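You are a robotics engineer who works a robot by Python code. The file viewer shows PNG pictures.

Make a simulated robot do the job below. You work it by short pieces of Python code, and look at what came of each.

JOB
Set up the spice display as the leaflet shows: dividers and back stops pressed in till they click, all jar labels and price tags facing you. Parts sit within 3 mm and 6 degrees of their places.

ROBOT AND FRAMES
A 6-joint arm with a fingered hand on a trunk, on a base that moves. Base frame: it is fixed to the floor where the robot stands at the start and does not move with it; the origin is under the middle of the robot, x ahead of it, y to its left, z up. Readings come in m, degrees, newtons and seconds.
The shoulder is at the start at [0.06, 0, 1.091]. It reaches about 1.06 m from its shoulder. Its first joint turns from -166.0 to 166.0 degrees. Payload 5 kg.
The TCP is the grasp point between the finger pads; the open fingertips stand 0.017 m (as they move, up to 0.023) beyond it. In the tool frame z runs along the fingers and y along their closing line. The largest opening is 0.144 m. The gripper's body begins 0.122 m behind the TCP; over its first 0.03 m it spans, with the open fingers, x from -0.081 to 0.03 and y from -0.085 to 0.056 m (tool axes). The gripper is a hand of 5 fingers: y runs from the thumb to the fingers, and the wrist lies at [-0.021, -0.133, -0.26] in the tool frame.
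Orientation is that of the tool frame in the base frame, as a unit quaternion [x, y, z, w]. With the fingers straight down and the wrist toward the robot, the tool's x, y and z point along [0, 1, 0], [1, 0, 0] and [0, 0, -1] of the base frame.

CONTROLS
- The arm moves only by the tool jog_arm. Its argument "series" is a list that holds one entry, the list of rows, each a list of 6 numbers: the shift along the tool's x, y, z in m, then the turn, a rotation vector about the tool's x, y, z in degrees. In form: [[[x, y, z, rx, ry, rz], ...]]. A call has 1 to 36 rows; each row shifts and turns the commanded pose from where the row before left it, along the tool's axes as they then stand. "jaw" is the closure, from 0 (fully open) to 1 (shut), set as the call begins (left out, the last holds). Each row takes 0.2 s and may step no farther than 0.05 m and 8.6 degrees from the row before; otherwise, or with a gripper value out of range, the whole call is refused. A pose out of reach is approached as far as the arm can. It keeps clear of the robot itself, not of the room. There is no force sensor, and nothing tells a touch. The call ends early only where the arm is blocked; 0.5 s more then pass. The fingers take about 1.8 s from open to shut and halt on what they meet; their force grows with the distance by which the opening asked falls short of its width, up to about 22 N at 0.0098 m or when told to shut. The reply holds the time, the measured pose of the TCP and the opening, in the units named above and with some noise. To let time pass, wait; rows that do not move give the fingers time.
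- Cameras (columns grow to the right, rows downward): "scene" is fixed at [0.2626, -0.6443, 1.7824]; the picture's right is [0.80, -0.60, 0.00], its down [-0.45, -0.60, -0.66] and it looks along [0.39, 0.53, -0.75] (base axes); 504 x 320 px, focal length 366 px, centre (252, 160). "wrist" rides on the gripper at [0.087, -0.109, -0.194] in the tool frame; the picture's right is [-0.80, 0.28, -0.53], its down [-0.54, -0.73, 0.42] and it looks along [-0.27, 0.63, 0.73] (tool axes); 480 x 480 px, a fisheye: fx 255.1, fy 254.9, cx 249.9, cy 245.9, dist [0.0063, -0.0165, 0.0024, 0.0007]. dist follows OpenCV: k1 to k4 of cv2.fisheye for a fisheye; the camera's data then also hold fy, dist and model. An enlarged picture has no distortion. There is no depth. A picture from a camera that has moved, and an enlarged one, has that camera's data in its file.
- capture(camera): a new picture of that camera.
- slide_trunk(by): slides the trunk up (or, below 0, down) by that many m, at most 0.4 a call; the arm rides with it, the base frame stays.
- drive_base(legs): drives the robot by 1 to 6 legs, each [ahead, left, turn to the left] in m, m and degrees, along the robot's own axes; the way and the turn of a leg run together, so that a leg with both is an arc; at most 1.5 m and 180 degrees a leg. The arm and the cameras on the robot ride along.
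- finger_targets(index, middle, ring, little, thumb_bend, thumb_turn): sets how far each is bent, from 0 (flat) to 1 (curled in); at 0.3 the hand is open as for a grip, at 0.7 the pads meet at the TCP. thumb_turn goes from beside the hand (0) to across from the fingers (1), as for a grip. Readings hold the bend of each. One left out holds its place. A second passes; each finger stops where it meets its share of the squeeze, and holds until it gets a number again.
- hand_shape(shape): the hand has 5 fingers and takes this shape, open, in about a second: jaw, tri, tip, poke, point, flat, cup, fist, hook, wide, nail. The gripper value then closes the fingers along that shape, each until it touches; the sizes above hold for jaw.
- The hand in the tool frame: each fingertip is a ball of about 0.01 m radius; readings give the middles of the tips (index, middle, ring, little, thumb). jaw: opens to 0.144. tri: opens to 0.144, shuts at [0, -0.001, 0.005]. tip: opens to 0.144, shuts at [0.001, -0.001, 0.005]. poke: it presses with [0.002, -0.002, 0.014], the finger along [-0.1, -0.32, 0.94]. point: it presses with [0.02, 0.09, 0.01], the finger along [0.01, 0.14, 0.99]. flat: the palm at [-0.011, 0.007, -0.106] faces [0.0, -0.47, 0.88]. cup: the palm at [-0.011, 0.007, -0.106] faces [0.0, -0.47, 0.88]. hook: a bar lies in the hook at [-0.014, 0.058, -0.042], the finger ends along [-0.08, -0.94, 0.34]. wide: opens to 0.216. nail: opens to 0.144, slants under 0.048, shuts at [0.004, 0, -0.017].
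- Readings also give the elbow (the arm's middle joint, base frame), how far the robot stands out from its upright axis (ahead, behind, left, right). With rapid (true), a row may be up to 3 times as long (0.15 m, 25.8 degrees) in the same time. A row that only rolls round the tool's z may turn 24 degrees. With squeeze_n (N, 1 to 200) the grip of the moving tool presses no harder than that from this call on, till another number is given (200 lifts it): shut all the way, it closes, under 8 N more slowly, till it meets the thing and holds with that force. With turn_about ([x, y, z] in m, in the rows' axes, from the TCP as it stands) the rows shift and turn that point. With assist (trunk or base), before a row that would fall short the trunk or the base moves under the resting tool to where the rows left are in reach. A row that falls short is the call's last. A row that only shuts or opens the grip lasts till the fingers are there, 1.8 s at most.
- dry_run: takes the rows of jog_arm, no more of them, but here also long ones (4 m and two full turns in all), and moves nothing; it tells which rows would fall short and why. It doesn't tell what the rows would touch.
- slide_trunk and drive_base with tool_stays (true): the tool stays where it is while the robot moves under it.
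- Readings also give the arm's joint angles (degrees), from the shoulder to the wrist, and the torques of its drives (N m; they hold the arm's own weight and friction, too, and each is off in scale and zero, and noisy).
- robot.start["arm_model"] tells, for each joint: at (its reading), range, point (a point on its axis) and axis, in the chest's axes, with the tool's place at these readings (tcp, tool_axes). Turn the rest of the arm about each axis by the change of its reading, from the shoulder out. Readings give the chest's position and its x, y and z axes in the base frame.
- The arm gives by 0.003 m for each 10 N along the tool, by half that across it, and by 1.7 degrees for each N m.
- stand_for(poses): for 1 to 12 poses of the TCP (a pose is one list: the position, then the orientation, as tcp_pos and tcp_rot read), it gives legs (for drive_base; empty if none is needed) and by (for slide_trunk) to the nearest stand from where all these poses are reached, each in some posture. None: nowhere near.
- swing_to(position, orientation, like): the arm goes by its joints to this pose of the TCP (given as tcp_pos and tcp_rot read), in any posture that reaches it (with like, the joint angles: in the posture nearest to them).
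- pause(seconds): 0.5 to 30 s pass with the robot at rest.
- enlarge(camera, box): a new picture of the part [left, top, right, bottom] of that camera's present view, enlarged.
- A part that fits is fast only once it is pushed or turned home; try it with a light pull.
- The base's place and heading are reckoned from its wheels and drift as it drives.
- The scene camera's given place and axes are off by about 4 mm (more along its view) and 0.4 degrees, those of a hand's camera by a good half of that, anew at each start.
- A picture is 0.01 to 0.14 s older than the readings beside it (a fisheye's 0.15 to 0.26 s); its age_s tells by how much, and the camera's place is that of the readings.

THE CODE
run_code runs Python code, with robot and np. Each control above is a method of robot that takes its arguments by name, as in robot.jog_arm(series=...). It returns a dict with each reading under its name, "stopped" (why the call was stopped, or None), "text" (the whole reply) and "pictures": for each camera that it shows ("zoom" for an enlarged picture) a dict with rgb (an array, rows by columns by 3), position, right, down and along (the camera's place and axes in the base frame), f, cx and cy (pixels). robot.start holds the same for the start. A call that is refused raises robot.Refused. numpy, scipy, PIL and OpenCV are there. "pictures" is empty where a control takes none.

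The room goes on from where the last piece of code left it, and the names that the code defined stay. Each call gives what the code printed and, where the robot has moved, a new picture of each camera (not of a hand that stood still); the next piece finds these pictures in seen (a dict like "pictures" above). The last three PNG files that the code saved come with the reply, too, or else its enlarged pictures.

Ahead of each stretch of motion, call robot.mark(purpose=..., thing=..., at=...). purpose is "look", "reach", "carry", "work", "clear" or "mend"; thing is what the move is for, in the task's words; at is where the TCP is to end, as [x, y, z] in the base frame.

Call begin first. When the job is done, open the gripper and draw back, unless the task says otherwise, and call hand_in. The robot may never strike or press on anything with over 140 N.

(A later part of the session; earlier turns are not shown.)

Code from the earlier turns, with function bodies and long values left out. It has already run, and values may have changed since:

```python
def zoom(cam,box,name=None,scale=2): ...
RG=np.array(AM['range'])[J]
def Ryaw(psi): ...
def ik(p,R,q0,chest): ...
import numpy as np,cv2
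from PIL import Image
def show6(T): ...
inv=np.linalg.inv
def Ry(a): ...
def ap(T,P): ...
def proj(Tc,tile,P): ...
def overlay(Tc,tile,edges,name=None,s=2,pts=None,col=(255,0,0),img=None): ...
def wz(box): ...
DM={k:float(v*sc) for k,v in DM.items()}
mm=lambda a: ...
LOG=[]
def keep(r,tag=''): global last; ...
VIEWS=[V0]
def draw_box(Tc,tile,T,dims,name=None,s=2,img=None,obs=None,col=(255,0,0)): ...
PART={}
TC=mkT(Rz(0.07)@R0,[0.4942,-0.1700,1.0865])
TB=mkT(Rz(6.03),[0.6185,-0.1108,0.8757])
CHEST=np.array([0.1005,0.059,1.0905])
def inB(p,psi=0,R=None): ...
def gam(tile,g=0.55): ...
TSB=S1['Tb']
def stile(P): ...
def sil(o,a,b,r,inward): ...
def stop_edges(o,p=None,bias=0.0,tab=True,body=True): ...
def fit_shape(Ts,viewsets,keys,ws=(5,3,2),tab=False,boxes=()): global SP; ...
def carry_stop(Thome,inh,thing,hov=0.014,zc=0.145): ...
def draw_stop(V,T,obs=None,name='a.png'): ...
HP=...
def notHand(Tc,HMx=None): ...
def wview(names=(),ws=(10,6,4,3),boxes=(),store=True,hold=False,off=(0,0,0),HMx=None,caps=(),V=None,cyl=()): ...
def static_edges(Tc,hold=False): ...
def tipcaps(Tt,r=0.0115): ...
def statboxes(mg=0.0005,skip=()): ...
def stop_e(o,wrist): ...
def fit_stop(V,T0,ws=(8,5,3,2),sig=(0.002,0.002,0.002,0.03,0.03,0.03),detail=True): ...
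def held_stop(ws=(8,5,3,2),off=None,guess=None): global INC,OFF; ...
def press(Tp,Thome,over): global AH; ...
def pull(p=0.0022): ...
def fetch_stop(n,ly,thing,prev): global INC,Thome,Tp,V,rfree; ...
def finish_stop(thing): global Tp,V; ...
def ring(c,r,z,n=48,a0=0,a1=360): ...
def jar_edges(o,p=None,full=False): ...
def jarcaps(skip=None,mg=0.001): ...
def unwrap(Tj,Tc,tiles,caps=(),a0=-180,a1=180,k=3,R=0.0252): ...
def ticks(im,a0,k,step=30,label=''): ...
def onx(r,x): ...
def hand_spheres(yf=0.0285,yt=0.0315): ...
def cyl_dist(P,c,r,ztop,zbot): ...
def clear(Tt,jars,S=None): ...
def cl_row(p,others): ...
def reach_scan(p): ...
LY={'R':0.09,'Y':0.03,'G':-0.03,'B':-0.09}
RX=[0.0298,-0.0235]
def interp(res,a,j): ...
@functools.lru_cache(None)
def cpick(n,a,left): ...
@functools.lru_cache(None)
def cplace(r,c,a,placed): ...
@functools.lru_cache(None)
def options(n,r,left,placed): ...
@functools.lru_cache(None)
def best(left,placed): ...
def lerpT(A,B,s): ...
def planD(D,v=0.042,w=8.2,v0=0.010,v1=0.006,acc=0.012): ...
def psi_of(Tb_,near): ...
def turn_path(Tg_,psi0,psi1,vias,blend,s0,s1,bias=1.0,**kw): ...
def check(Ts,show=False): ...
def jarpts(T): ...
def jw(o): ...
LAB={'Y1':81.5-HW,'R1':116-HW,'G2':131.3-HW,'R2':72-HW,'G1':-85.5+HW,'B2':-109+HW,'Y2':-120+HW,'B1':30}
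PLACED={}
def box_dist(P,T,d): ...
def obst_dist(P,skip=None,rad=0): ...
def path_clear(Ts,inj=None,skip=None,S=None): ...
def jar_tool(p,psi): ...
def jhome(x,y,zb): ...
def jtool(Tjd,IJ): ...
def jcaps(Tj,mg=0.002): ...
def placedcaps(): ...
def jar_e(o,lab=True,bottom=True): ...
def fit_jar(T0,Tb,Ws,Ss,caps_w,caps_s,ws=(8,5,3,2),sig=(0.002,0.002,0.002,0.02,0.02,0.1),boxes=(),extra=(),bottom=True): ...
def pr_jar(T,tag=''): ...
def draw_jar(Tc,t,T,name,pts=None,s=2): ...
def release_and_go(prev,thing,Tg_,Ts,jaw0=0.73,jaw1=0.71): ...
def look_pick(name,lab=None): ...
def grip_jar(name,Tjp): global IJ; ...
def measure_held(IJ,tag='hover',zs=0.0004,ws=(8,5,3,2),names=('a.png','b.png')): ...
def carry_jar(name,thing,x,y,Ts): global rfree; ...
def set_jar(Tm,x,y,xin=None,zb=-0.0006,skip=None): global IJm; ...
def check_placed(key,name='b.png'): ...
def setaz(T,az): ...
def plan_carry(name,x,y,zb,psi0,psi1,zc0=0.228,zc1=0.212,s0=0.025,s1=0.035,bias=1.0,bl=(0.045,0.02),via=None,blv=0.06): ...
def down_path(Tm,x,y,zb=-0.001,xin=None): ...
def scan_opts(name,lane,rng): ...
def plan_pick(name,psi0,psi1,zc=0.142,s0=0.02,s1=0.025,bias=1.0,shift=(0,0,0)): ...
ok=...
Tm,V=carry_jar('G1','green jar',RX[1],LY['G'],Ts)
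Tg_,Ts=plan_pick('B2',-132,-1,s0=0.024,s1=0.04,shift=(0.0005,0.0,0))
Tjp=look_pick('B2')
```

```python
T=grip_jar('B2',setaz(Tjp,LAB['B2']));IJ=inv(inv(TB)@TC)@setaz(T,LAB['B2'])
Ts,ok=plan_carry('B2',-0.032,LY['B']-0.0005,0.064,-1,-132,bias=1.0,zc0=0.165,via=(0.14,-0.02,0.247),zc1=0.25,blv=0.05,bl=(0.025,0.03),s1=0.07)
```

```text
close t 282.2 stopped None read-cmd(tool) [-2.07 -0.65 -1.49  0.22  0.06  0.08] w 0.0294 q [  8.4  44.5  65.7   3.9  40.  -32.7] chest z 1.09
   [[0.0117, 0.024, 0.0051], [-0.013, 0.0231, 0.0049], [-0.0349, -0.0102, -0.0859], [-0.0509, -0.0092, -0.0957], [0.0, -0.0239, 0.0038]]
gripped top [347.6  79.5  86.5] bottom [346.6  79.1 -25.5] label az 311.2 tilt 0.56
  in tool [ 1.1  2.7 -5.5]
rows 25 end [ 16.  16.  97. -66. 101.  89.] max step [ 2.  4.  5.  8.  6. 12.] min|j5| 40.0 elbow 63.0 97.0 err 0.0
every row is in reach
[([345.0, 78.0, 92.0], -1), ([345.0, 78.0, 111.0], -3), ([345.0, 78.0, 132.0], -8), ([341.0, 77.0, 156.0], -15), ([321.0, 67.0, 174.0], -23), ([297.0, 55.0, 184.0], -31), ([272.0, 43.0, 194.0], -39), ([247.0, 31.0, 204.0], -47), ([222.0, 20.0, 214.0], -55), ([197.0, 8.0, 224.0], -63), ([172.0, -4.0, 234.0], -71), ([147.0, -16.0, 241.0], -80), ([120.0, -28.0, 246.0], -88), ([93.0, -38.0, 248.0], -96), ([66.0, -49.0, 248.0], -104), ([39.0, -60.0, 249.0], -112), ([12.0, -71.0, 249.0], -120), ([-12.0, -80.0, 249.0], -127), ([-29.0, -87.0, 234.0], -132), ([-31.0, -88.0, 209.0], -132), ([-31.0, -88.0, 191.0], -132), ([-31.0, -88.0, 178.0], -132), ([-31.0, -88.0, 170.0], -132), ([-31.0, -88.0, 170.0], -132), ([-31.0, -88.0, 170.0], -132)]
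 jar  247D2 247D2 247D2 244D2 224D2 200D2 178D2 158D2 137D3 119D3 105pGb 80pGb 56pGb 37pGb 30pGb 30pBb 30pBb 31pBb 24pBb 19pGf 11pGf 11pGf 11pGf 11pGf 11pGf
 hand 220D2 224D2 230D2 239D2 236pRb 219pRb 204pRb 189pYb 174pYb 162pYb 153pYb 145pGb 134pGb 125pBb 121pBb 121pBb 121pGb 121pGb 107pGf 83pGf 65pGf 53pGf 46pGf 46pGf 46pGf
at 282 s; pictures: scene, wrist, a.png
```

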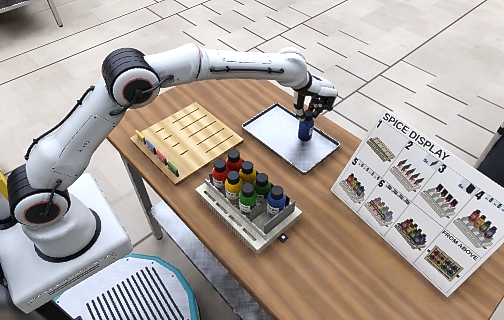

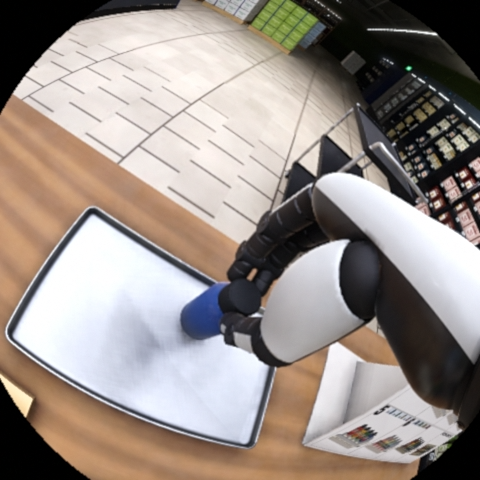

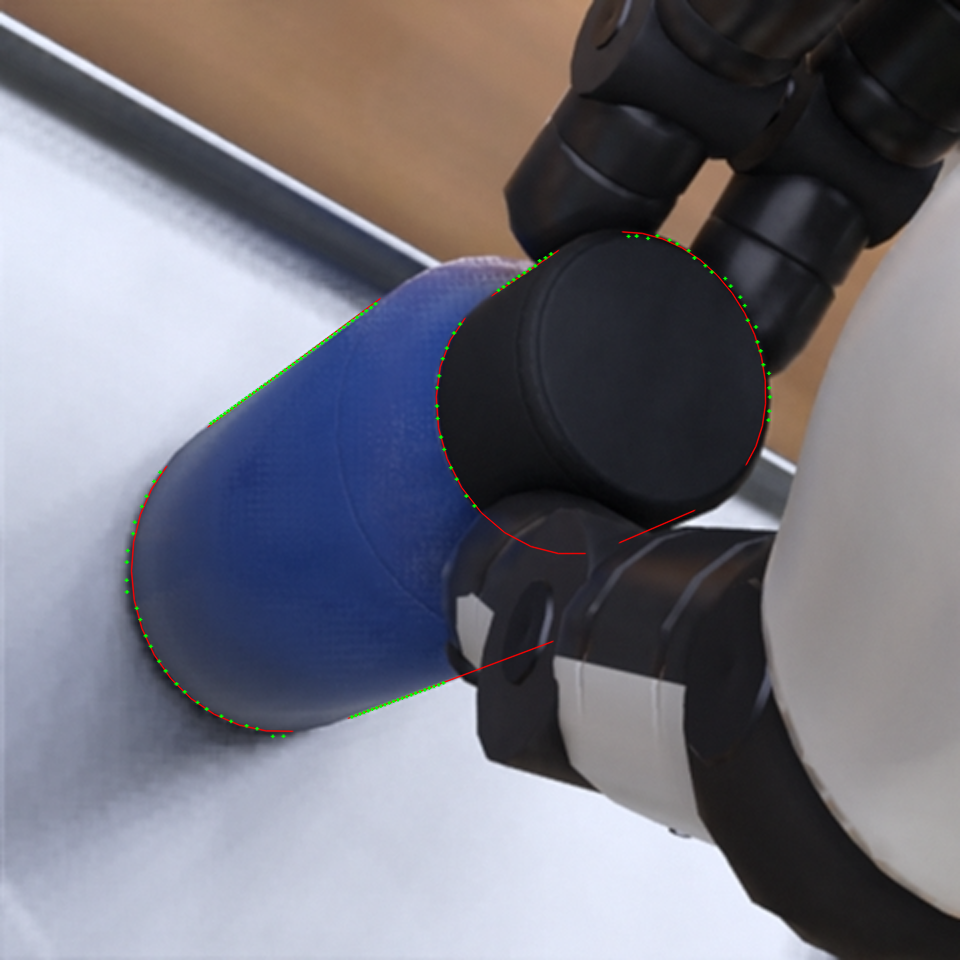

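```python
assert ok
Tm,V=carry_jar('B2','blue jar',RX[1],LY['B'],Ts);print('in tool',mm((inv(V['Tt'])@Tm)[:3,3]))
```

```text
carry t 287.4 stopped None read-cmd(tool) [ 0.62  1.58 -1.07  0.1   0.06  0.18] w 0.0265 q [ 16.2  15.4  97.3 -66.  100.4  88.6] chest z 1.0914
   [[0.0117, 0.024, 0.0051], [-0.0116, 0.0223, 0.0053], [-0.0358, -0.0056, -0.0925], [-0.0525, -0.0079, -0.1004], [0.0003, -0.0225, 0.0043]]
wrist pnp n 521 med 0.24 inl 0.82 tool-cmd [0.1  0.82 0.75 0.06 0.08 0.02] tiles 9
pred top [-32.5 -91.2 175.3] bottom [-32.3 -91.2  63.3] label az 180.0 tilt 0.10
hover top [-31.6 -91.  176.5] bottom [-30.2 -91.3  64.5] label az 179.6 tilt 0.76
in tool [ 1.7  2.  -6.8]
at 287 s; pictures: scene, wrist, a.png, b.png
```

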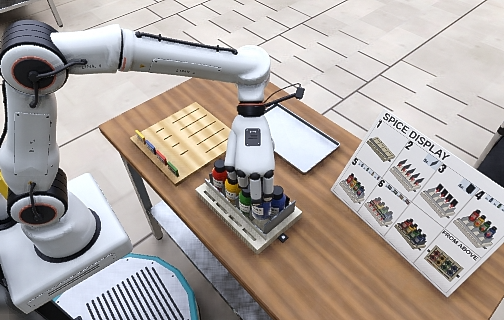

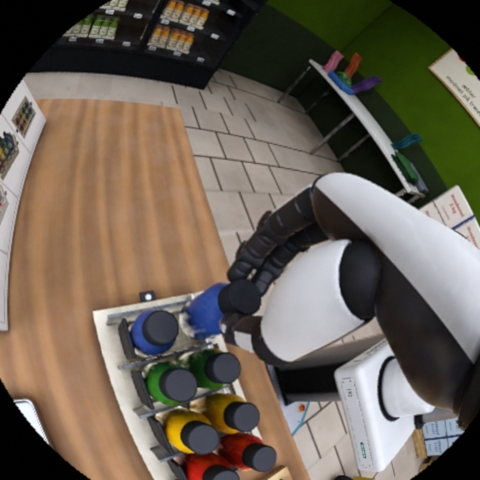

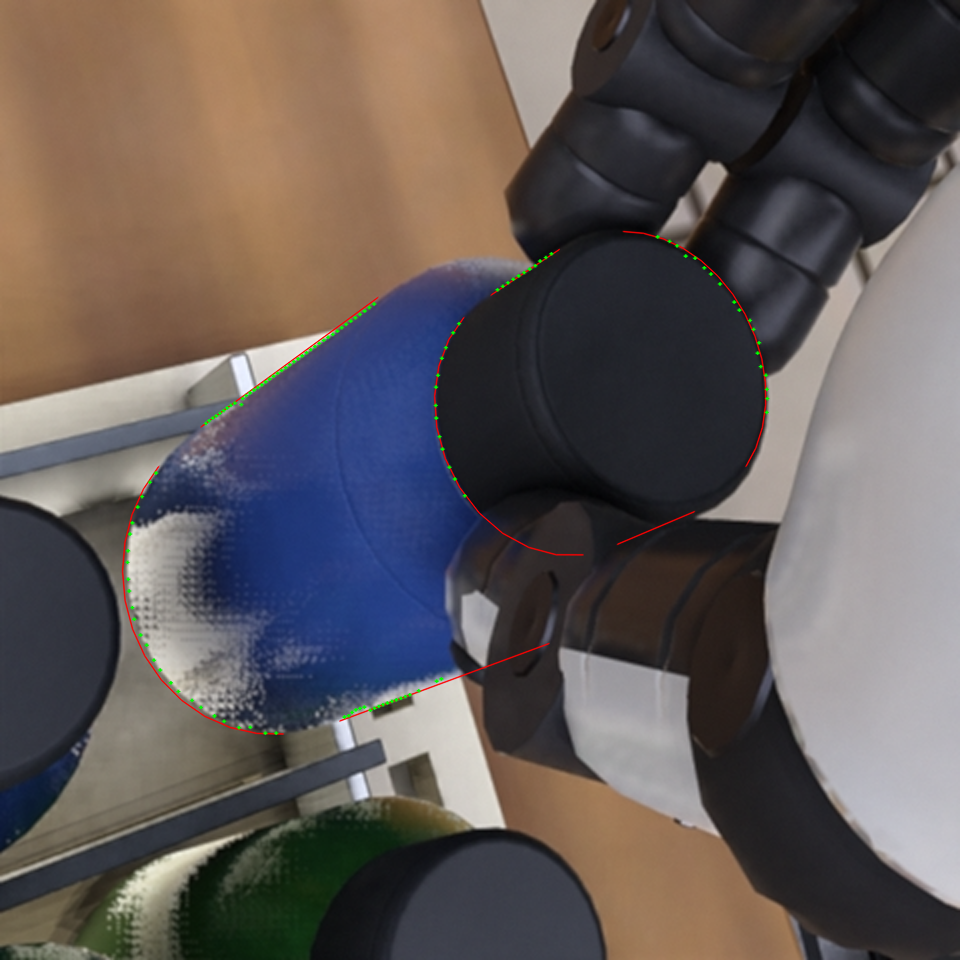

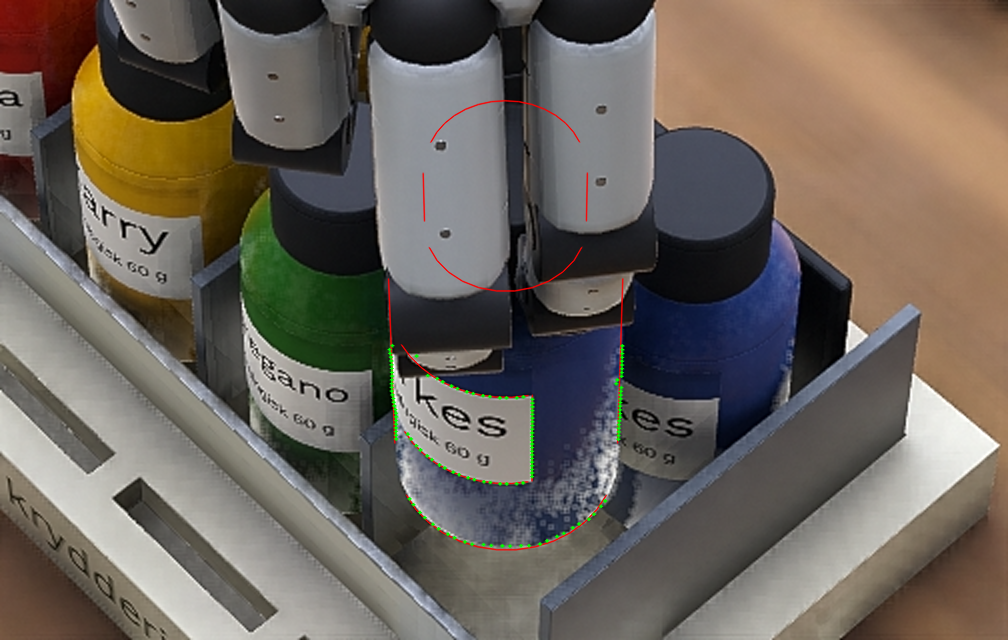

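```python
Tm2,V2=set_jar(Tm,-0.0238,LY['B']-0.0002,-0.029,zb=-0.0006)
```

```text
jar  8D5 3D5 3D5 3D5 3D5 3D5 3D5 3D5 3D5 3D5
 hand 41pGf 33pGf 24pGf 16pGf 11pGf 10pGf 9pGf 9pGf 9pGf 9pGf
rows 10 end [ 15.  21. 100. -64.  93.  96.] max step [0. 1. 1. 1. 2. 2.] min|j5| 93.0 elbow 97.0 100.0 err 0.0
every row is in reach
down t 289.5 stopped None read-cmd(tool) [-0.05  1.85 -1.55 -0.03  0.16  0.12] w 0.0265 q [ 15.6  20.6  99.9 -63.8  92.9  96.2] chest z 1.0914
force [-1.4  1.8 -1.6]
wrist pnp n 326 med 0.09 inl 0.88 tool-cmd [ 1.08 -0.05 -1.   -0.12  0.09 -0.07] tiles 7
pred top [-22.4 -90.2 113.1] bottom [-22.7 -90.5   1.1] label az 180.1 tilt 0.18
down top [-22.9 -90.4 112.5] bottom [-23.8 -90.6   0.5] label az 179.3 tilt 0.47
at 290 s; pictures: scene, wrist, a.png, b.png
```

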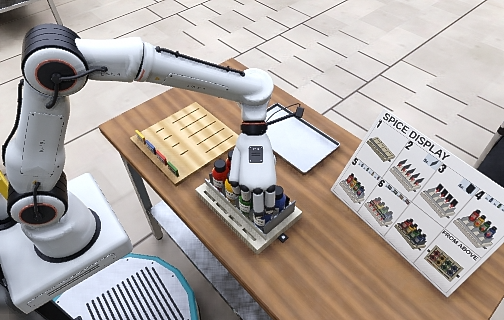

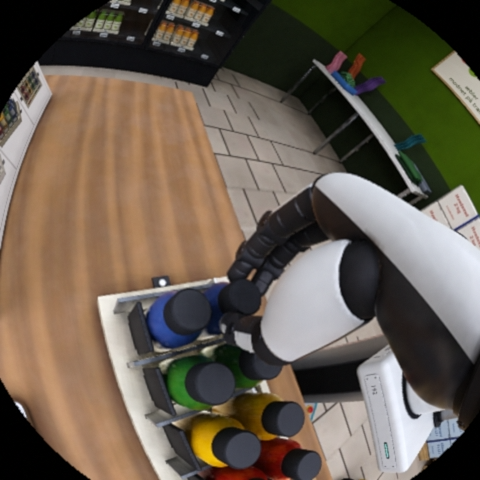

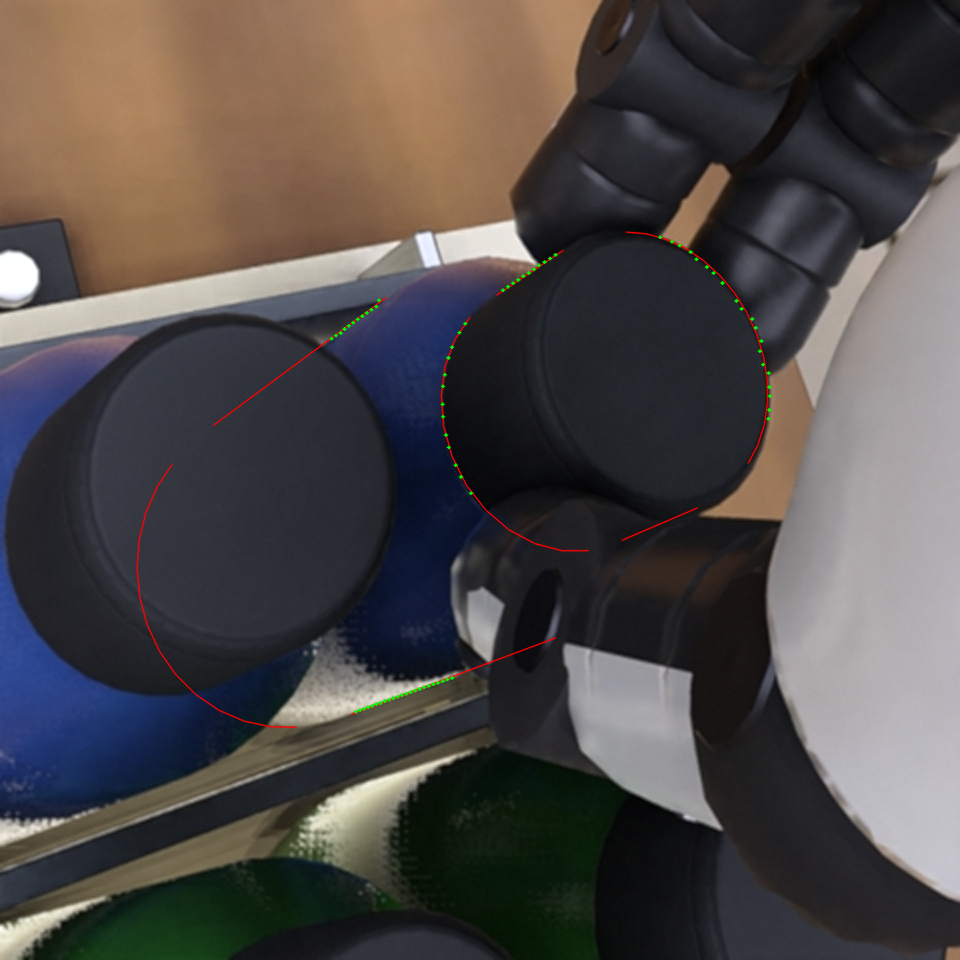

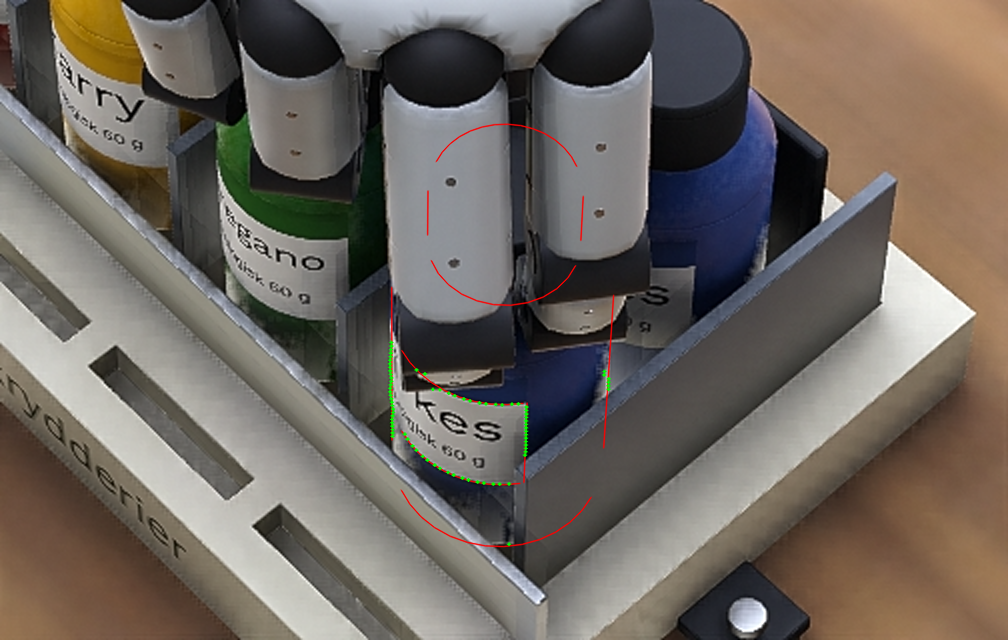

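```python
PLACED['Bf']=np.array([-0.0235,-0.0905,0.112])
print(robot.start.keys());print(last.keys())
seenk=set()
for tag,r in LOG:
    if 'bend' in r:
        k=round(r['width'],2) if r['width']>0.02 else round(r['width']*500)
        if (tag,k) in seenk: continue
        seenk.add((tag,k));print(tag,r['width'],r['bend'],(np.array(r['fingertips'])*1000).round(0).astype(int).tolist())
print(robot.start.get('bend'),robot.start.get('fingertips'))
print({k:(show6(v[0]),mm(v[1])) for k,v in PART.items() if k[0]=='t' or k=='hold'});print(DM)
p=zoom('scene',[362,190,402,230],'a.png',2);p=zoom('scene',[385,205,445,255],'b.png',2);p=zoom('scene',[125,120,195,185],'c.png',2)
```

```text
dict_keys(['stopped', 'text', 't', 'tcp_pos', 'tcp_rot', 'width', 'shape', 'bend', 'fingertips', 'joint angles', 'joint torques', 'elbow', 'trunk travel left (down, up)', 'robot x, y, heading', 'stands out', 'chest position', 'chest axes', 'pictures', 'arm_model'])
dict_keys(['stopped', 'text', 't', 'tcp_pos', 'tcp_rot', 'width', 'shape', 'bend', 'fingertips', 'joint angles', 'joint torques', 'elbow', "joints allow a turn about the tool's z of", 'trunk travel left (down, up)', 'robot x, y, heading', 'stands out', 'chest position', 'chest axes', 'pictures', 'TC'])
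drive 0.1436 [0.3, 0.3, 0.3, 0.3, 0.3, 0.97] [[9, 81, 5], [-17, 81, 6], [-38, 83, -1], [-61, 80, -26], [0, -83, 3]]
tri 0.142 [0.31, 0.3, 0.94, 0.93, 0.31, 0.97] [[12, 81, 6], [-13, 82, 6], [-35, -10, -74], [-52, -12, -81], [0, -83, 3]]
hover d5 0.019 [0.65, 0.65, 0.95, 0.96, 0.65, 1.0] [[12, 18, 5], [-12, 21, 6], [-36, -10, -78], [-52, -11, -88], [0, -21, 4]]
down d5 0.019 [0.65, 0.65, 0.95, 0.96, 0.65, 1.0] [[12, 18, 5], [-12, 21, 6], [-36, -10, -78], [-52, -11, -88], [0, -21, 4]]
close 0.0001 [0.7, 0.7, 0.96, 0.97, 0.7, 1.0] [[13, 10, 5], [-12, 9, 7], [-34, -11, -80], [-52, -12, -89], [0, -11, 4]]
carry d5 0.0001 [0.7, 0.7, 1.0, 1.0, 0.7, 1.0] [[13, 10, 5], [-15, 8, 5], [-36, -5, -93], [-54, -8, -101], [0, -10, 4]]
align 0.0001 [0.7, 0.7, 1.0, 1.0, 0.7, 1.0] [[13, 10, 5], [-14, 8, 5], [-36, -5, -93], [-54, -8, -101], [0, -10, 4]]
shift 0.0001 [0.7, 0.7, 1.0, 1.0, 0.7, 1.0] [[13, 10, 5], [-11, 9, 5], [-36, -5, -93], [-54, -8, -101], [0, -10, 6]]
enter 0.0001 [0.7, 0.7, 1.0, 1.0, 0.7, 1.0] [[13, 10, 5], [-11, 9, 5], [-36, -5, -93], [-54, -8, -101], [0, -10, 6]]
pause 0.0001 [0.7, 0.7, 1.0, 1.0, 0.7, 1.0] [[13, 10, 5], [-11, 9, 5], [-36, -5, -93], [-54, -8, -101], [0, -10, 6]]
press 0.0001 [0.7, 0.7, 1.0, 1.0, 0.7, 1.0] [[12, 10, 5], [-13, 8, 5], [-36, -5, -93], [-54, -8, -101], [0, -10, 5]]
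pull 0.0001 [0.7, 0.7, 1.0, 1.0, 0.7, 1.0] [[12, 10, 5], [-13, 9, 6], [-36, -5, -93], [-54, -8, -101], [0, -10, 5]]
open 0.0204 [0.64, 0.64, 0.96, 0.97, 0.64, 1.0] [[12, 20, 6], [-12, 20, 6], [-36, -11, -81], [-52, -11, -90], [0, -21, 4]]
reach d4 0.0205 [0.64, 0.64, 0.95, 0.96, 0.64, 1.0] [[12, 20, 6], [-12, 20, 6], [-36, -10, -79], [-52, -12, -88], [0, -21, 4]]
close 0.0017 [0.7, 0.7, 0.96, 0.97, 0.69, 1.0] [[13, 9, 5], [-13, 8, 5], [-36, -11, -81], [-52, -11, -91], [0, -12, 4]]
carry 0.0 [0.7, 0.7, 1.0, 1.0, 0.7, 1.0] [[12, 10, 5], [-13, 8, 5], [-36, -7, -93], [-52, -7, -100], [0, -12, 4]]
press 0.0015 [0.7, 0.71, 1.0, 1.0, 0.69, 1.0] [[12, 9, 6], [-12, 8, 4], [-36, -6, -93], [-52, -7, -100], [0, -11, 3]]
pull 0.0015 [0.7, 0.7, 1.0, 1.0, 0.7, 1.0] [[12, 10, 5], [-13, 8, 5], [-36, -6, -93], [-52, -7, -100], [-1, -10, 3]]
reach d3 0.0207 [0.64, 0.65, 0.95, 0.96, 0.64, 1.0] [[13, 20, 6], [-14, 20, 5], [-35, -10, -79], [-52, -12, -88], [0, -21, 4]]
reach d2 0.0218 [0.64, 0.64, 0.95, 0.96, 0.64, 1.0] [[12, 20, 5], [-12, 20, 5], [-35, -10, -79], [-51, -13, -88], [0, -21, 3]]
reach d1 0.0212 [0.65, 0.64, 0.95, 0.96, 0.64, 1.0] [[12, 21, 6], [-13, 19, 6], [-35, -9, -78], [-52, -12, -88], [0, -21, 5]]
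open 0.0196 [0.64, 0.65, 0.95, 0.96, 0.65, 1.0] [[14, 20, 5], [-14, 21, 5], [-35, -9, -79], [-51, -12, -89], [0, -21, 4]]
reach b4 0.0196 [0.65, 0.65, 0.95, 0.96, 0.65, 1.0] [[14, 20, 5], [-14, 21, 5], [-35, -10, -79], [-50, -12, -88], [0, -21, 4]]
reach b3 0.0208 [0.64, 0.64, 0.95, 0.96, 0.64, 1.0] [[12, 19, 6], [-13, 20, 6], [-35, -10, -78], [-52, -12, -88], [0, -21, 4]]
close 0.0032 [0.7, 0.7, 0.96, 0.97, 0.69, 1.0] [[12, 11, 5], [-13, 9, 5], [-36, -10, -81], [-51, -11, -90], [0, -12, 3]]
carry 0.0013 [0.7, 0.7, 1.0, 1.0, 0.7, 1.0] [[12, 11, 5], [-12, 8, 6], [-36, -6, -93], [-52, -8, -100], [0, -10, 5]]
lift 0.0013 [0.7, 0.7, 1.0, 1.0, 0.7, 1.0] [[12, 11, 5], [-12, 8, 6], [-36, -6, -93], [-52, -8, -100], [0, -10, 5]]
enter 0.0021 [0.7, 0.7, 1.0, 1.0, 0.69, 1.0] [[12, 11, 5], [-12, 8, 6], [-36, -6, -93], [-52, -8, -100], [0, -11, 3]]
press 0.003 [0.7, 0.7, 1.0, 1.0, 0.69, 1.0] [[12, 11, 5], [-12, 8, 6], [-36, -6, -93], [-52, -8, -100], [0, -11, 3]]
open 0.0188 [0.65, 0.65, 0.96, 0.97, 0.65, 1.0] [[12, 20, 6], [-12, 19, 5], [-36, -10, -82], [-52, -11, -90], [0, -20, 4]]
reach b2 0.0198 [0.65, 0.65, 0.95, 0.96, 0.65, 1.0] [[12, 20, 6], [-12, 19, 5], [-35, -10, -78], [-51, -11, -89], [0, -23, 4]]
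reach b1 0.0208 [0.64, 0.65, 0.95, 0.96, 0.64, 1.0] [[12, 20, 6], [-13, 20, 5], [-36, -11, -78], [-51, -12, -88], [0, -21, 4]]
reach 0.0432 [0.58, 0.58, 0.95, 0.96, 0.57, 1.0] [[13, 31, 5], [-12, 32, 6], [-35, -11, -78], [-52, -12, -88], [0, -34, 4]]
centre 0.0432 [0.58, 0.58, 0.95, 0.96, 0.57, 1.0] [[13, 31, 5], [-12, 32, 6], [-35, -11, -78], [-52, -12, -88], [0, -34, 4]]
close 0.0245 [0.64, 0.64, 0.98, 0.99, 0.61, 1.0] [[14, 19, 6], [-12, 21, 4], [-35, -10, -84], [-51, -10, -94], [0, -25, 4]]
carry 0.0229 [0.64, 0.65, 1.0, 1.0, 0.62, 1.0] [[14, 19, 6], [-12, 20, 6], [-35, -6, -94], [-52, -8, -100], [1, -27, 5]]
down 0.0231 [0.64, 0.65, 1.0, 1.0, 0.62, 1.0] [[12, 20, 6], [-12, 20, 6], [-35, -6, -94], [-52, -8, -100], [1, -27, 5]]
open 0.0422 [0.59, 0.59, 0.96, 0.97, 0.58, 1.0] [[12, 29, 6], [-13, 30, 6], [-35, -10, -80], [-52, -11, -89], [1, -32, 4]]
close 0.0265 [0.64, 0.64, 0.99, 1.0, 0.61, 1.0] [[12, 22, 5], [-13, 21, 5], [-35, -10, -86], [-51, -10, -95], [1, -26, 4]]
carry 0.026 [0.64, 0.64, 1.0, 1.0, 0.61, 1.0] [[12, 22, 6], [-13, 21, 5], [-35, -6, -94], [-53, -7, -100], [1, -26, 4]]
down 0.0261 [0.64, 0.64, 1.0, 1.0, 0.61, 1.0] [[12, 22, 6], [-13, 21, 5], [-35, -6, -94], [-53, -7, -100], [1, -26, 4]]
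trim 0.0262 [0.62, 0.66, 1.0, 1.0, 0.62, 1.0] [[14, 24, 6], [-12, 19, 5], [-36, -6, -93], [-52, -8, -100], [0, -24, 5]]
[0.3, 0.3, 0.3, 0.3, 0.3, 0.97] [[0.0091, 0.0808, 0.0051], [-0.0169, 0.0813, 0.0061], [-0.0382, 0.0831, -0.0006], [-0.0608, 0.0801, -0.0258], [0.0, -0.0827, 0.0026]]
{'tY': (array([-94.9, 450. ,  18. ,   0. ,   0. ,  90. ]), array([50.,  8., 30.])), 'tB': (array([-94.9, 384. ,  18. ,   0. ,   0. ,  90. ]), array([50.,  8., 30.])), 'tR': (array([-94.9, 318. ,  18. ,   0. ,   0. ,  90. ]), array([50.,  8., 30.])), 'tG': (array([-94.9, 252. ,  18. ,   0. ,   0. ,  90. ]), array([50.,  8., 30.]))}
{'Lx': 0.18, 'Ly': 0.28, 'pitch': 0.060000000000000005, 'dw': 0.00494, 'dx1': 0.07547, 'dx0': -0.04547, 'bx': 0.0585, 'bt': 0.0059, 'bw': 0.0309, 'tx': -0.074, 'tt': 0.00894, 'tw': 0.05094, 'rx': -0.052, 'rt': 0.003, 'rh': 0.0237, 'rl': 0.135}
at 290 s; pictures: a.png, b.png, c.png
```

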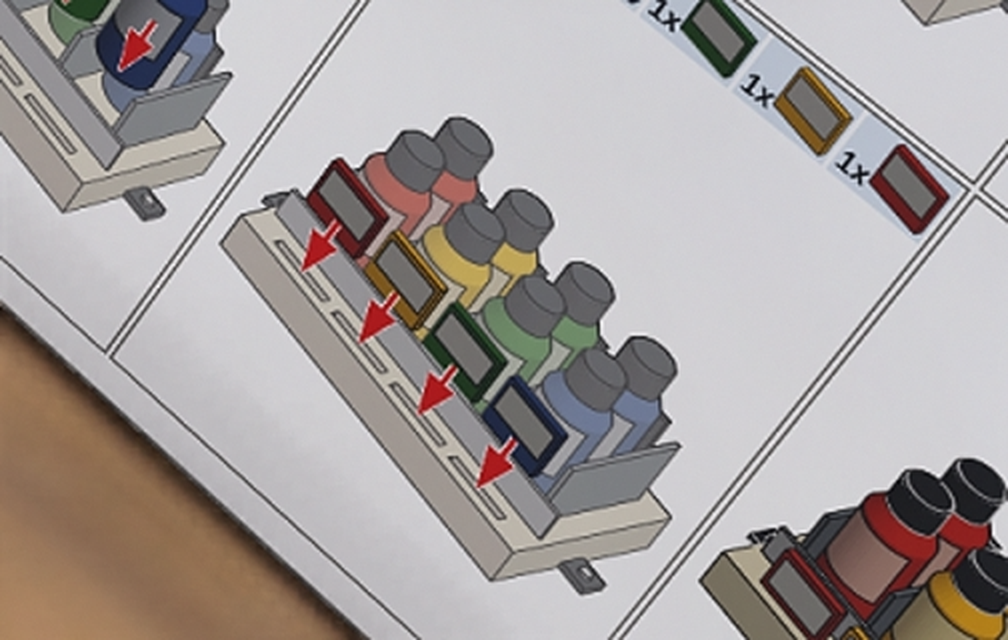

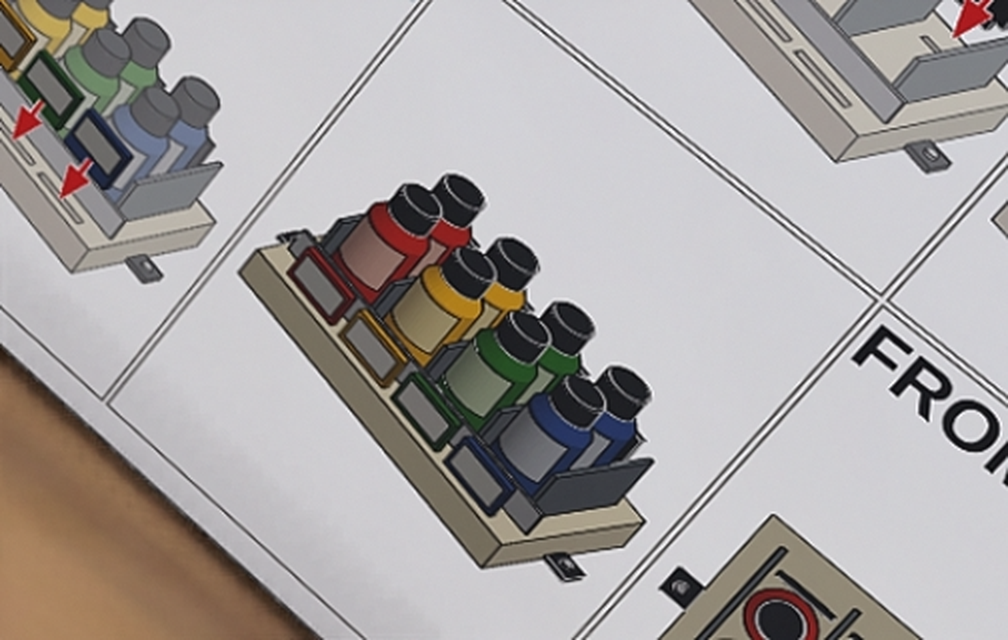

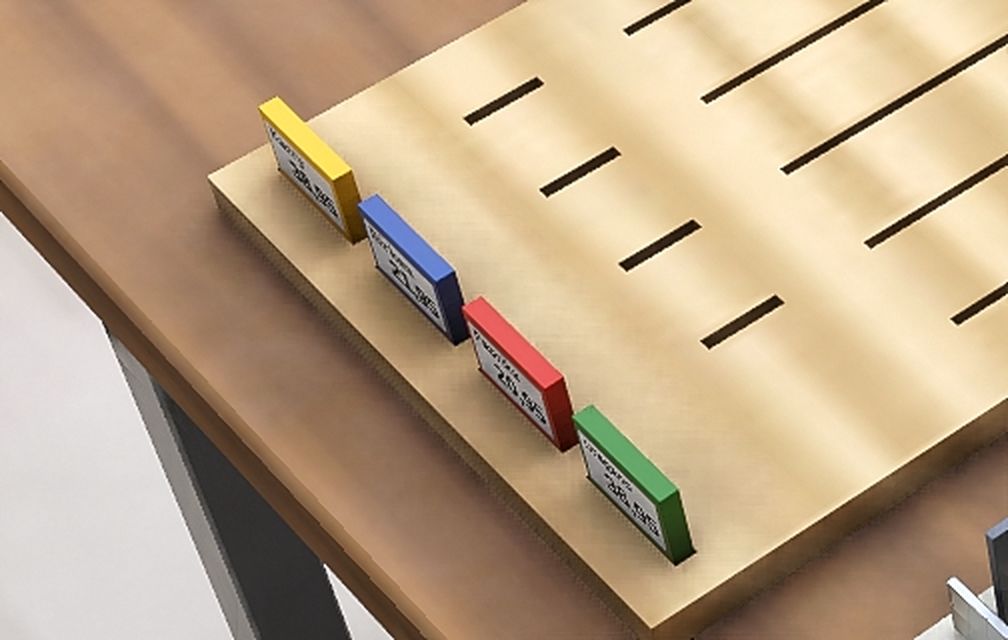

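```python
pL=zoom('scene',[396,214,436,254],None);print(pL['rgb'].shape,pL['f'])
Image.fromarray(cv2.resize(pL['rgb'],None,fx=3,fy=3,interpolation=cv2.INTER_CUBIC)).save('a.png')
P=np.array([[-0.074,y,0] for y in (-0.12,-0.0)])
S=stile(P);im=cv2.resize(gam(S,0.7),None,fx=2,fy=2,interpolation=cv2.INTER_CUBIC)
for d,col in ((0.008,(255,0,0)),(0.016,(0,0,255))):
    im=overlay(TSB,S,[((-0.0695,-0.1155,-d),(-0.0695,-0.0645,-d)),((-0.0695,-0.0645,-d),(-0.0785,-0.0645,-d))],None,2,img=im,col=col)
Image.fromarray(im).save('b.png')
Vk=[v for v in VIEWS if 'W' in v][-2]
print(len([v for v in VIEWS if 'W' in v]))
```

```text
(320, 504, 3) 2930.5
Traceback (most recent call last):
  File "code141", line 5, in <module>
    S=stile(P);im=cv2.resize(gam(S,0.7),None,fx=2,fy=2,interpolation=cv2.INTER_CUBIC)
                  ~~~~~~~~~~^^^^^^^^^^^^^^^^^^^^^^^^^^^^^^^^^^^^^^^^^^^^^^^^^^^^^^^^^
cv2.error: OpenCV(4.12.0) :-1: error: (-5:Bad argument) in function 'resize'
> Overload resolution failed:
>  - src is not a numpy array, neither a scalar
>  - Expected Ptr<cv::UMat> for argument 'src'
at 290 s; pictures: a.png
```

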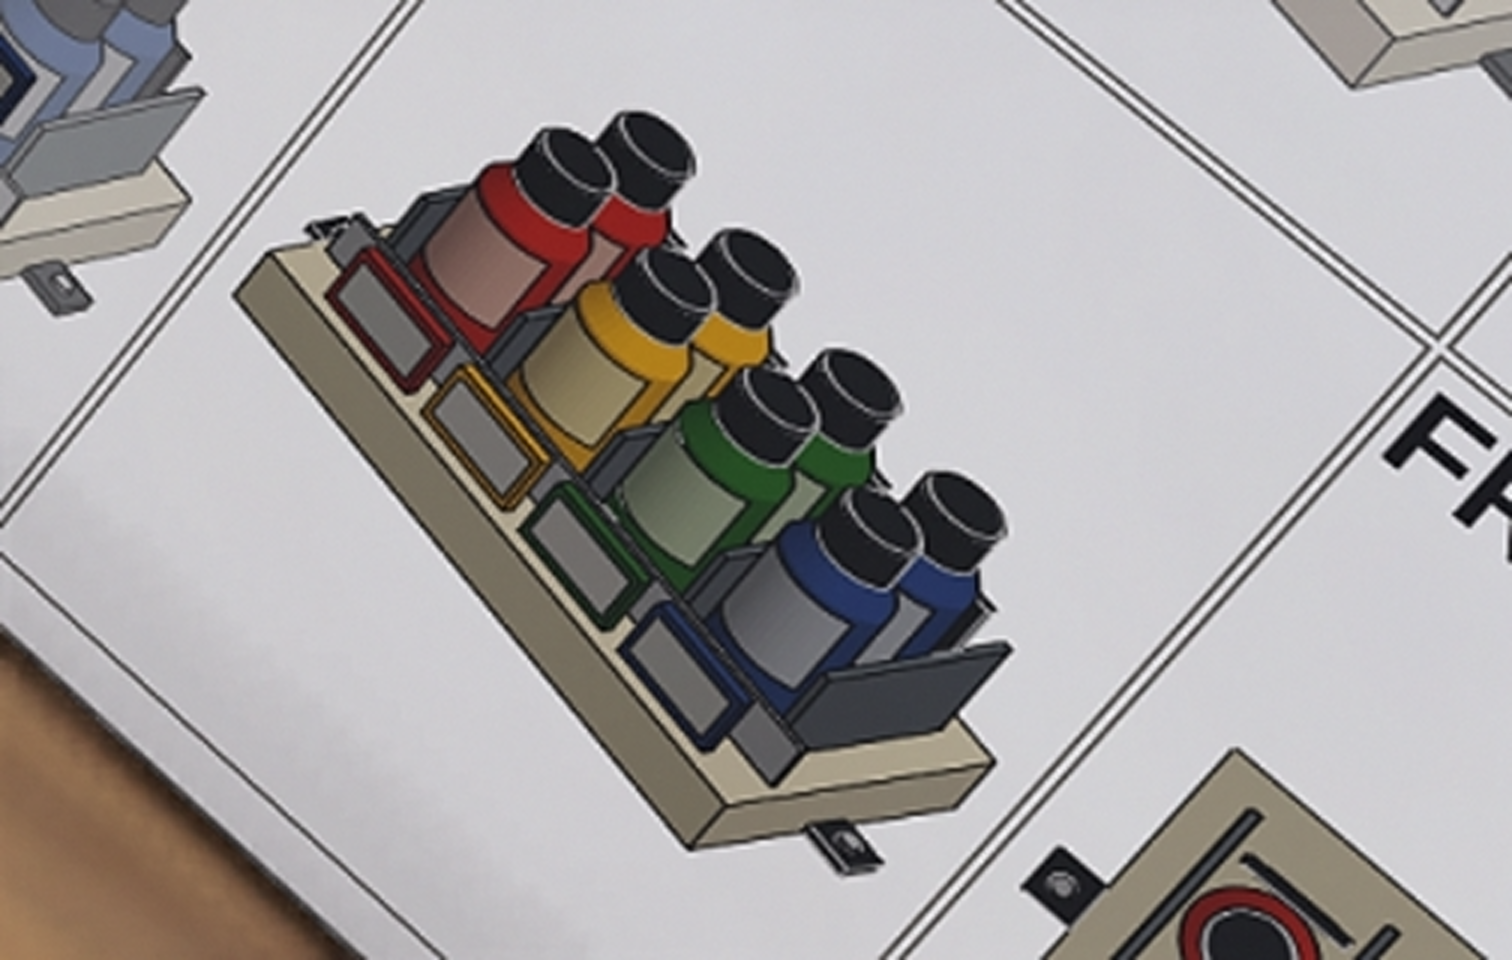

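```python
def up(t,s=2): return cv2.resize(t['rgb'],None,fx=s,fy=s,interpolation=cv2.INTER_CUBIC)
P=np.array([[-0.074,y,0] for y in (-0.12,-0.0)])
S=stile(P);im=up(gam(S,0.7))
im0=im.copy()
for d,col in ((0.008,(255,0,0)),(0.016,(0,0,255))):
    im=overlay(TSB,S,[((-0.0695,-0.1155,-d),(-0.0695,-0.0645,-d)),((-0.0695,-0.0645,-d),(-0.0785,-0.0645,-d))],None,2,img=im,col=col)
c=(proj(TSB,S,np.array([-0.074,-0.06,0]))*2).astype(int)
Image.fromarray(cv2.resize(np.hstack([x[c[1]-150:c[1]+150,c[0]-160:c[0]+160] for x in (im0,im)]),None,fx=2,fy=2,interpolation=cv2.INTER_CUBIC)).save('a.png')
T,d=PART['tR'];S=stile(ap(T,[[0,0,0]])+[[0,-0.033,-0.015]]);im=up(S,3)
for n in ('tR','tG'): im=draw_box(TSB,S,PART[n][0],(0.05,0.008,0.032),None,3,img=im)
Image.fromarray(im).save('b.png')
Vk=[v for v in VIEWS if 'W' in v][-2];W=Vk['tiles']
print([ (t['f']) for t in W]);print(PART.get('hold'),HP)
```

```text
[522.3, 1058.6, 922.6, 1083.0, 1356.5, 726.5, 1149.3, 749.7, 907.4]
None [[228 275]
 [240 250]
 [262 220]
 [300 198]
 [313 186]
 [318 177]
 [332 172]
 [360 174]
 [400 194]
 [440 215]
 [480 240]
 [480 425]
 [455 410]
 [420 395]
 [385 345]
 [372 320]
 [350 328]
 [310 343]
 [285 352]
 [268 350]
 [254 338]
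 [236 328]
 [222 315]
 [225 303]
 [240 297]
 [228 288]]
at 290 s; pictures: a.png, b.png
```

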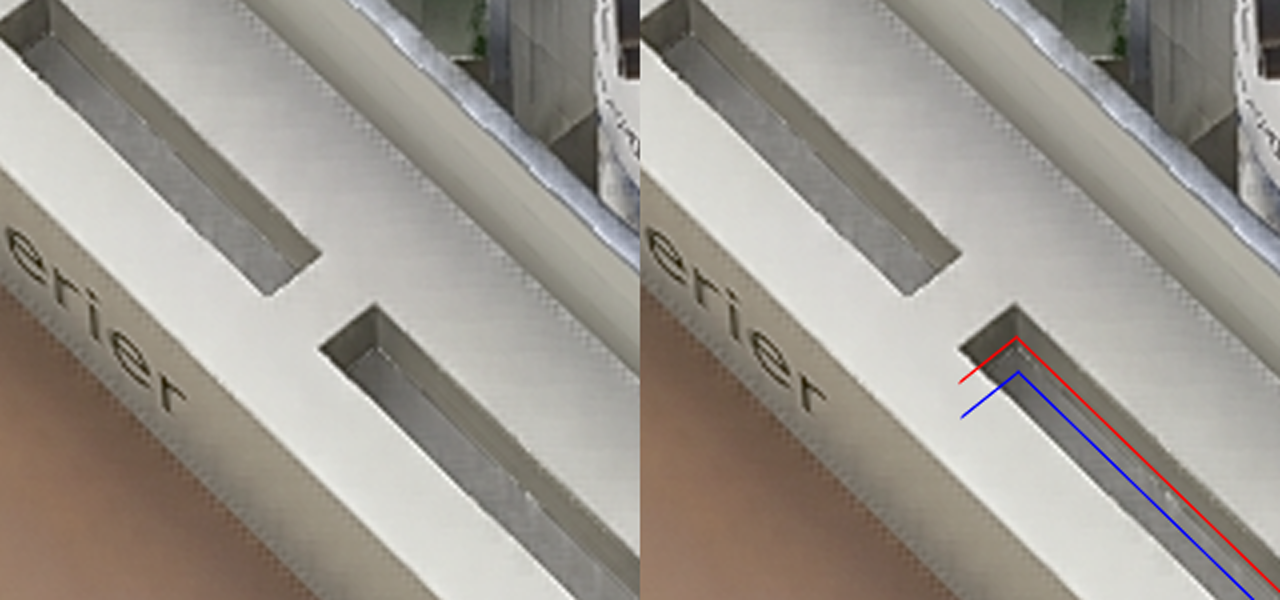

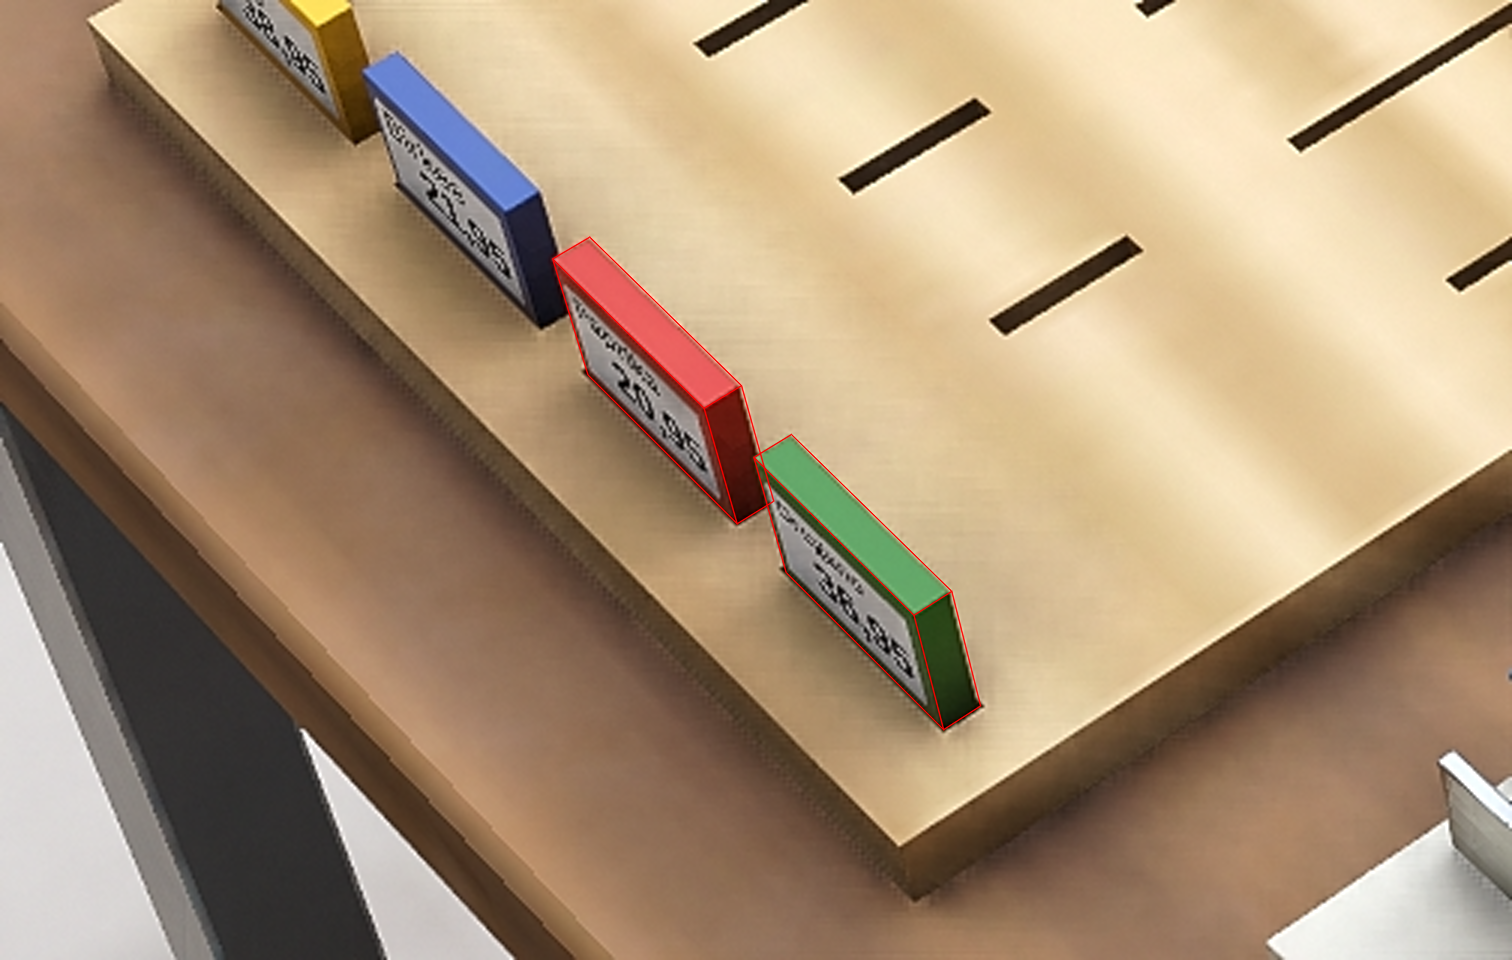

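```python
def Rtag(pitch,psi=-180): return Ry(-pitch)@Ryaw(psi)
print(Rtag(25).round(2), 'wrist',Rtag(25)@[-0.021,-0.133,-0.26])
for nm,p in (('holdG',(-0.095,0.252,0.015)),('holdR',(-0.095,0.318,0.015)),('holdB',(-0.095,0.384,0.015)),('holdY',(-0.095,0.45,0.015)),('R',(-0.078,0.08,0.033)),('B',(-0.078,-0.10,0.033))):
    for pt in (15,25,35):
        T=inB(p,R=Rtag(pt));q,e=ik(T[:3,3],T[:3,:3],[0,20,100,-55,110,125],CHEST);print(nm,pt,q.round(0),round(e,4))
print(RG)
Wh=wz([190,130,430,370]);Image.fromarray(up(gam(Wh,0.5))).save('a.png')
Wh2=wz([200,190,330,320]);Image.fromarray(up(gam(Wh2,0.5))).save('b.png')
Wh3=wz([200,260,330,390]);Image.fromarray(up(gam(Wh3,0.5))).save('c.png');print(last['fingertips'],last['bend'])
```

```text
[[ 0.   -0.91  0.42]
 [-1.   -0.    0.  ]
 [ 0.   -0.42 -0.91]] wrist [0.0107 0.021  0.2918]
holdG 15 [-13.  10. 126. -19.  79. 163.] 0.0
holdG 25 [-14.   2. 134. -16.  66. 169.] 0.0
holdG 35 [-14.  -5. 142. -12.  53. 172.] 0.0064
holdR 15 [-22.  11. 123. -16.  79. 170.] 0.0
holdR 25 [-21.   4. 131. -12.  67. 172.] 0.0139
holdR 35 [-20.  -3. 139.  -7.  54. 172.] 0.0308
holdB 15 [-28.  15. 119. -13.  81. 172.] 0.0131
holdB 25 [-27.   8. 127.  -8.  69. 172.] 0.0357
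holdB 35 [-26.   0. 136.  -3.  55. 172.] 0.0541
holdY 15 [-33.  19. 112. -10.  84. 172.] 0.0323
holdY 25 [-32.  12. 121.  -5.  71. 172.] 0.0563
holdY 35 [-32.   5. 131.   2.  56. 172.] 0.0759
R 15 [ 10.  12. 119. -30.  83. 143.] 0.0
R 25 [ 12.   5. 128. -23.  70. 145.] 0.0
R 35 [ 15.  -2. 136. -16.  56. 145.] 0.0
B 15 [ 29.  23. 104. -38.  85. 126.] 0.0
B 25 [ 33.  17. 112. -28.  72. 126.] 0.0
B 35 [ 37.  12. 119. -18.  59. 123.] 0.0
[[-164.  164.]
 [ -84.  118.]
 [   2.  147.]
 [-164.  164.]
 [-164.  164.]
 [-172.  172.]]
[[0.0117, 0.024, 0.0051], [-0.0116, 0.0223, 0.0053], [-0.0358, -0.0056, -0.0925], [-0.0525, -0.0079, -0.1004], [0.0003, -0.0225, 0.0043]] [0.62, 0.63, 1.0, 1.0, 0.63, 1.0]
at 290 s; pictures: a.png, b.png, c.png
```

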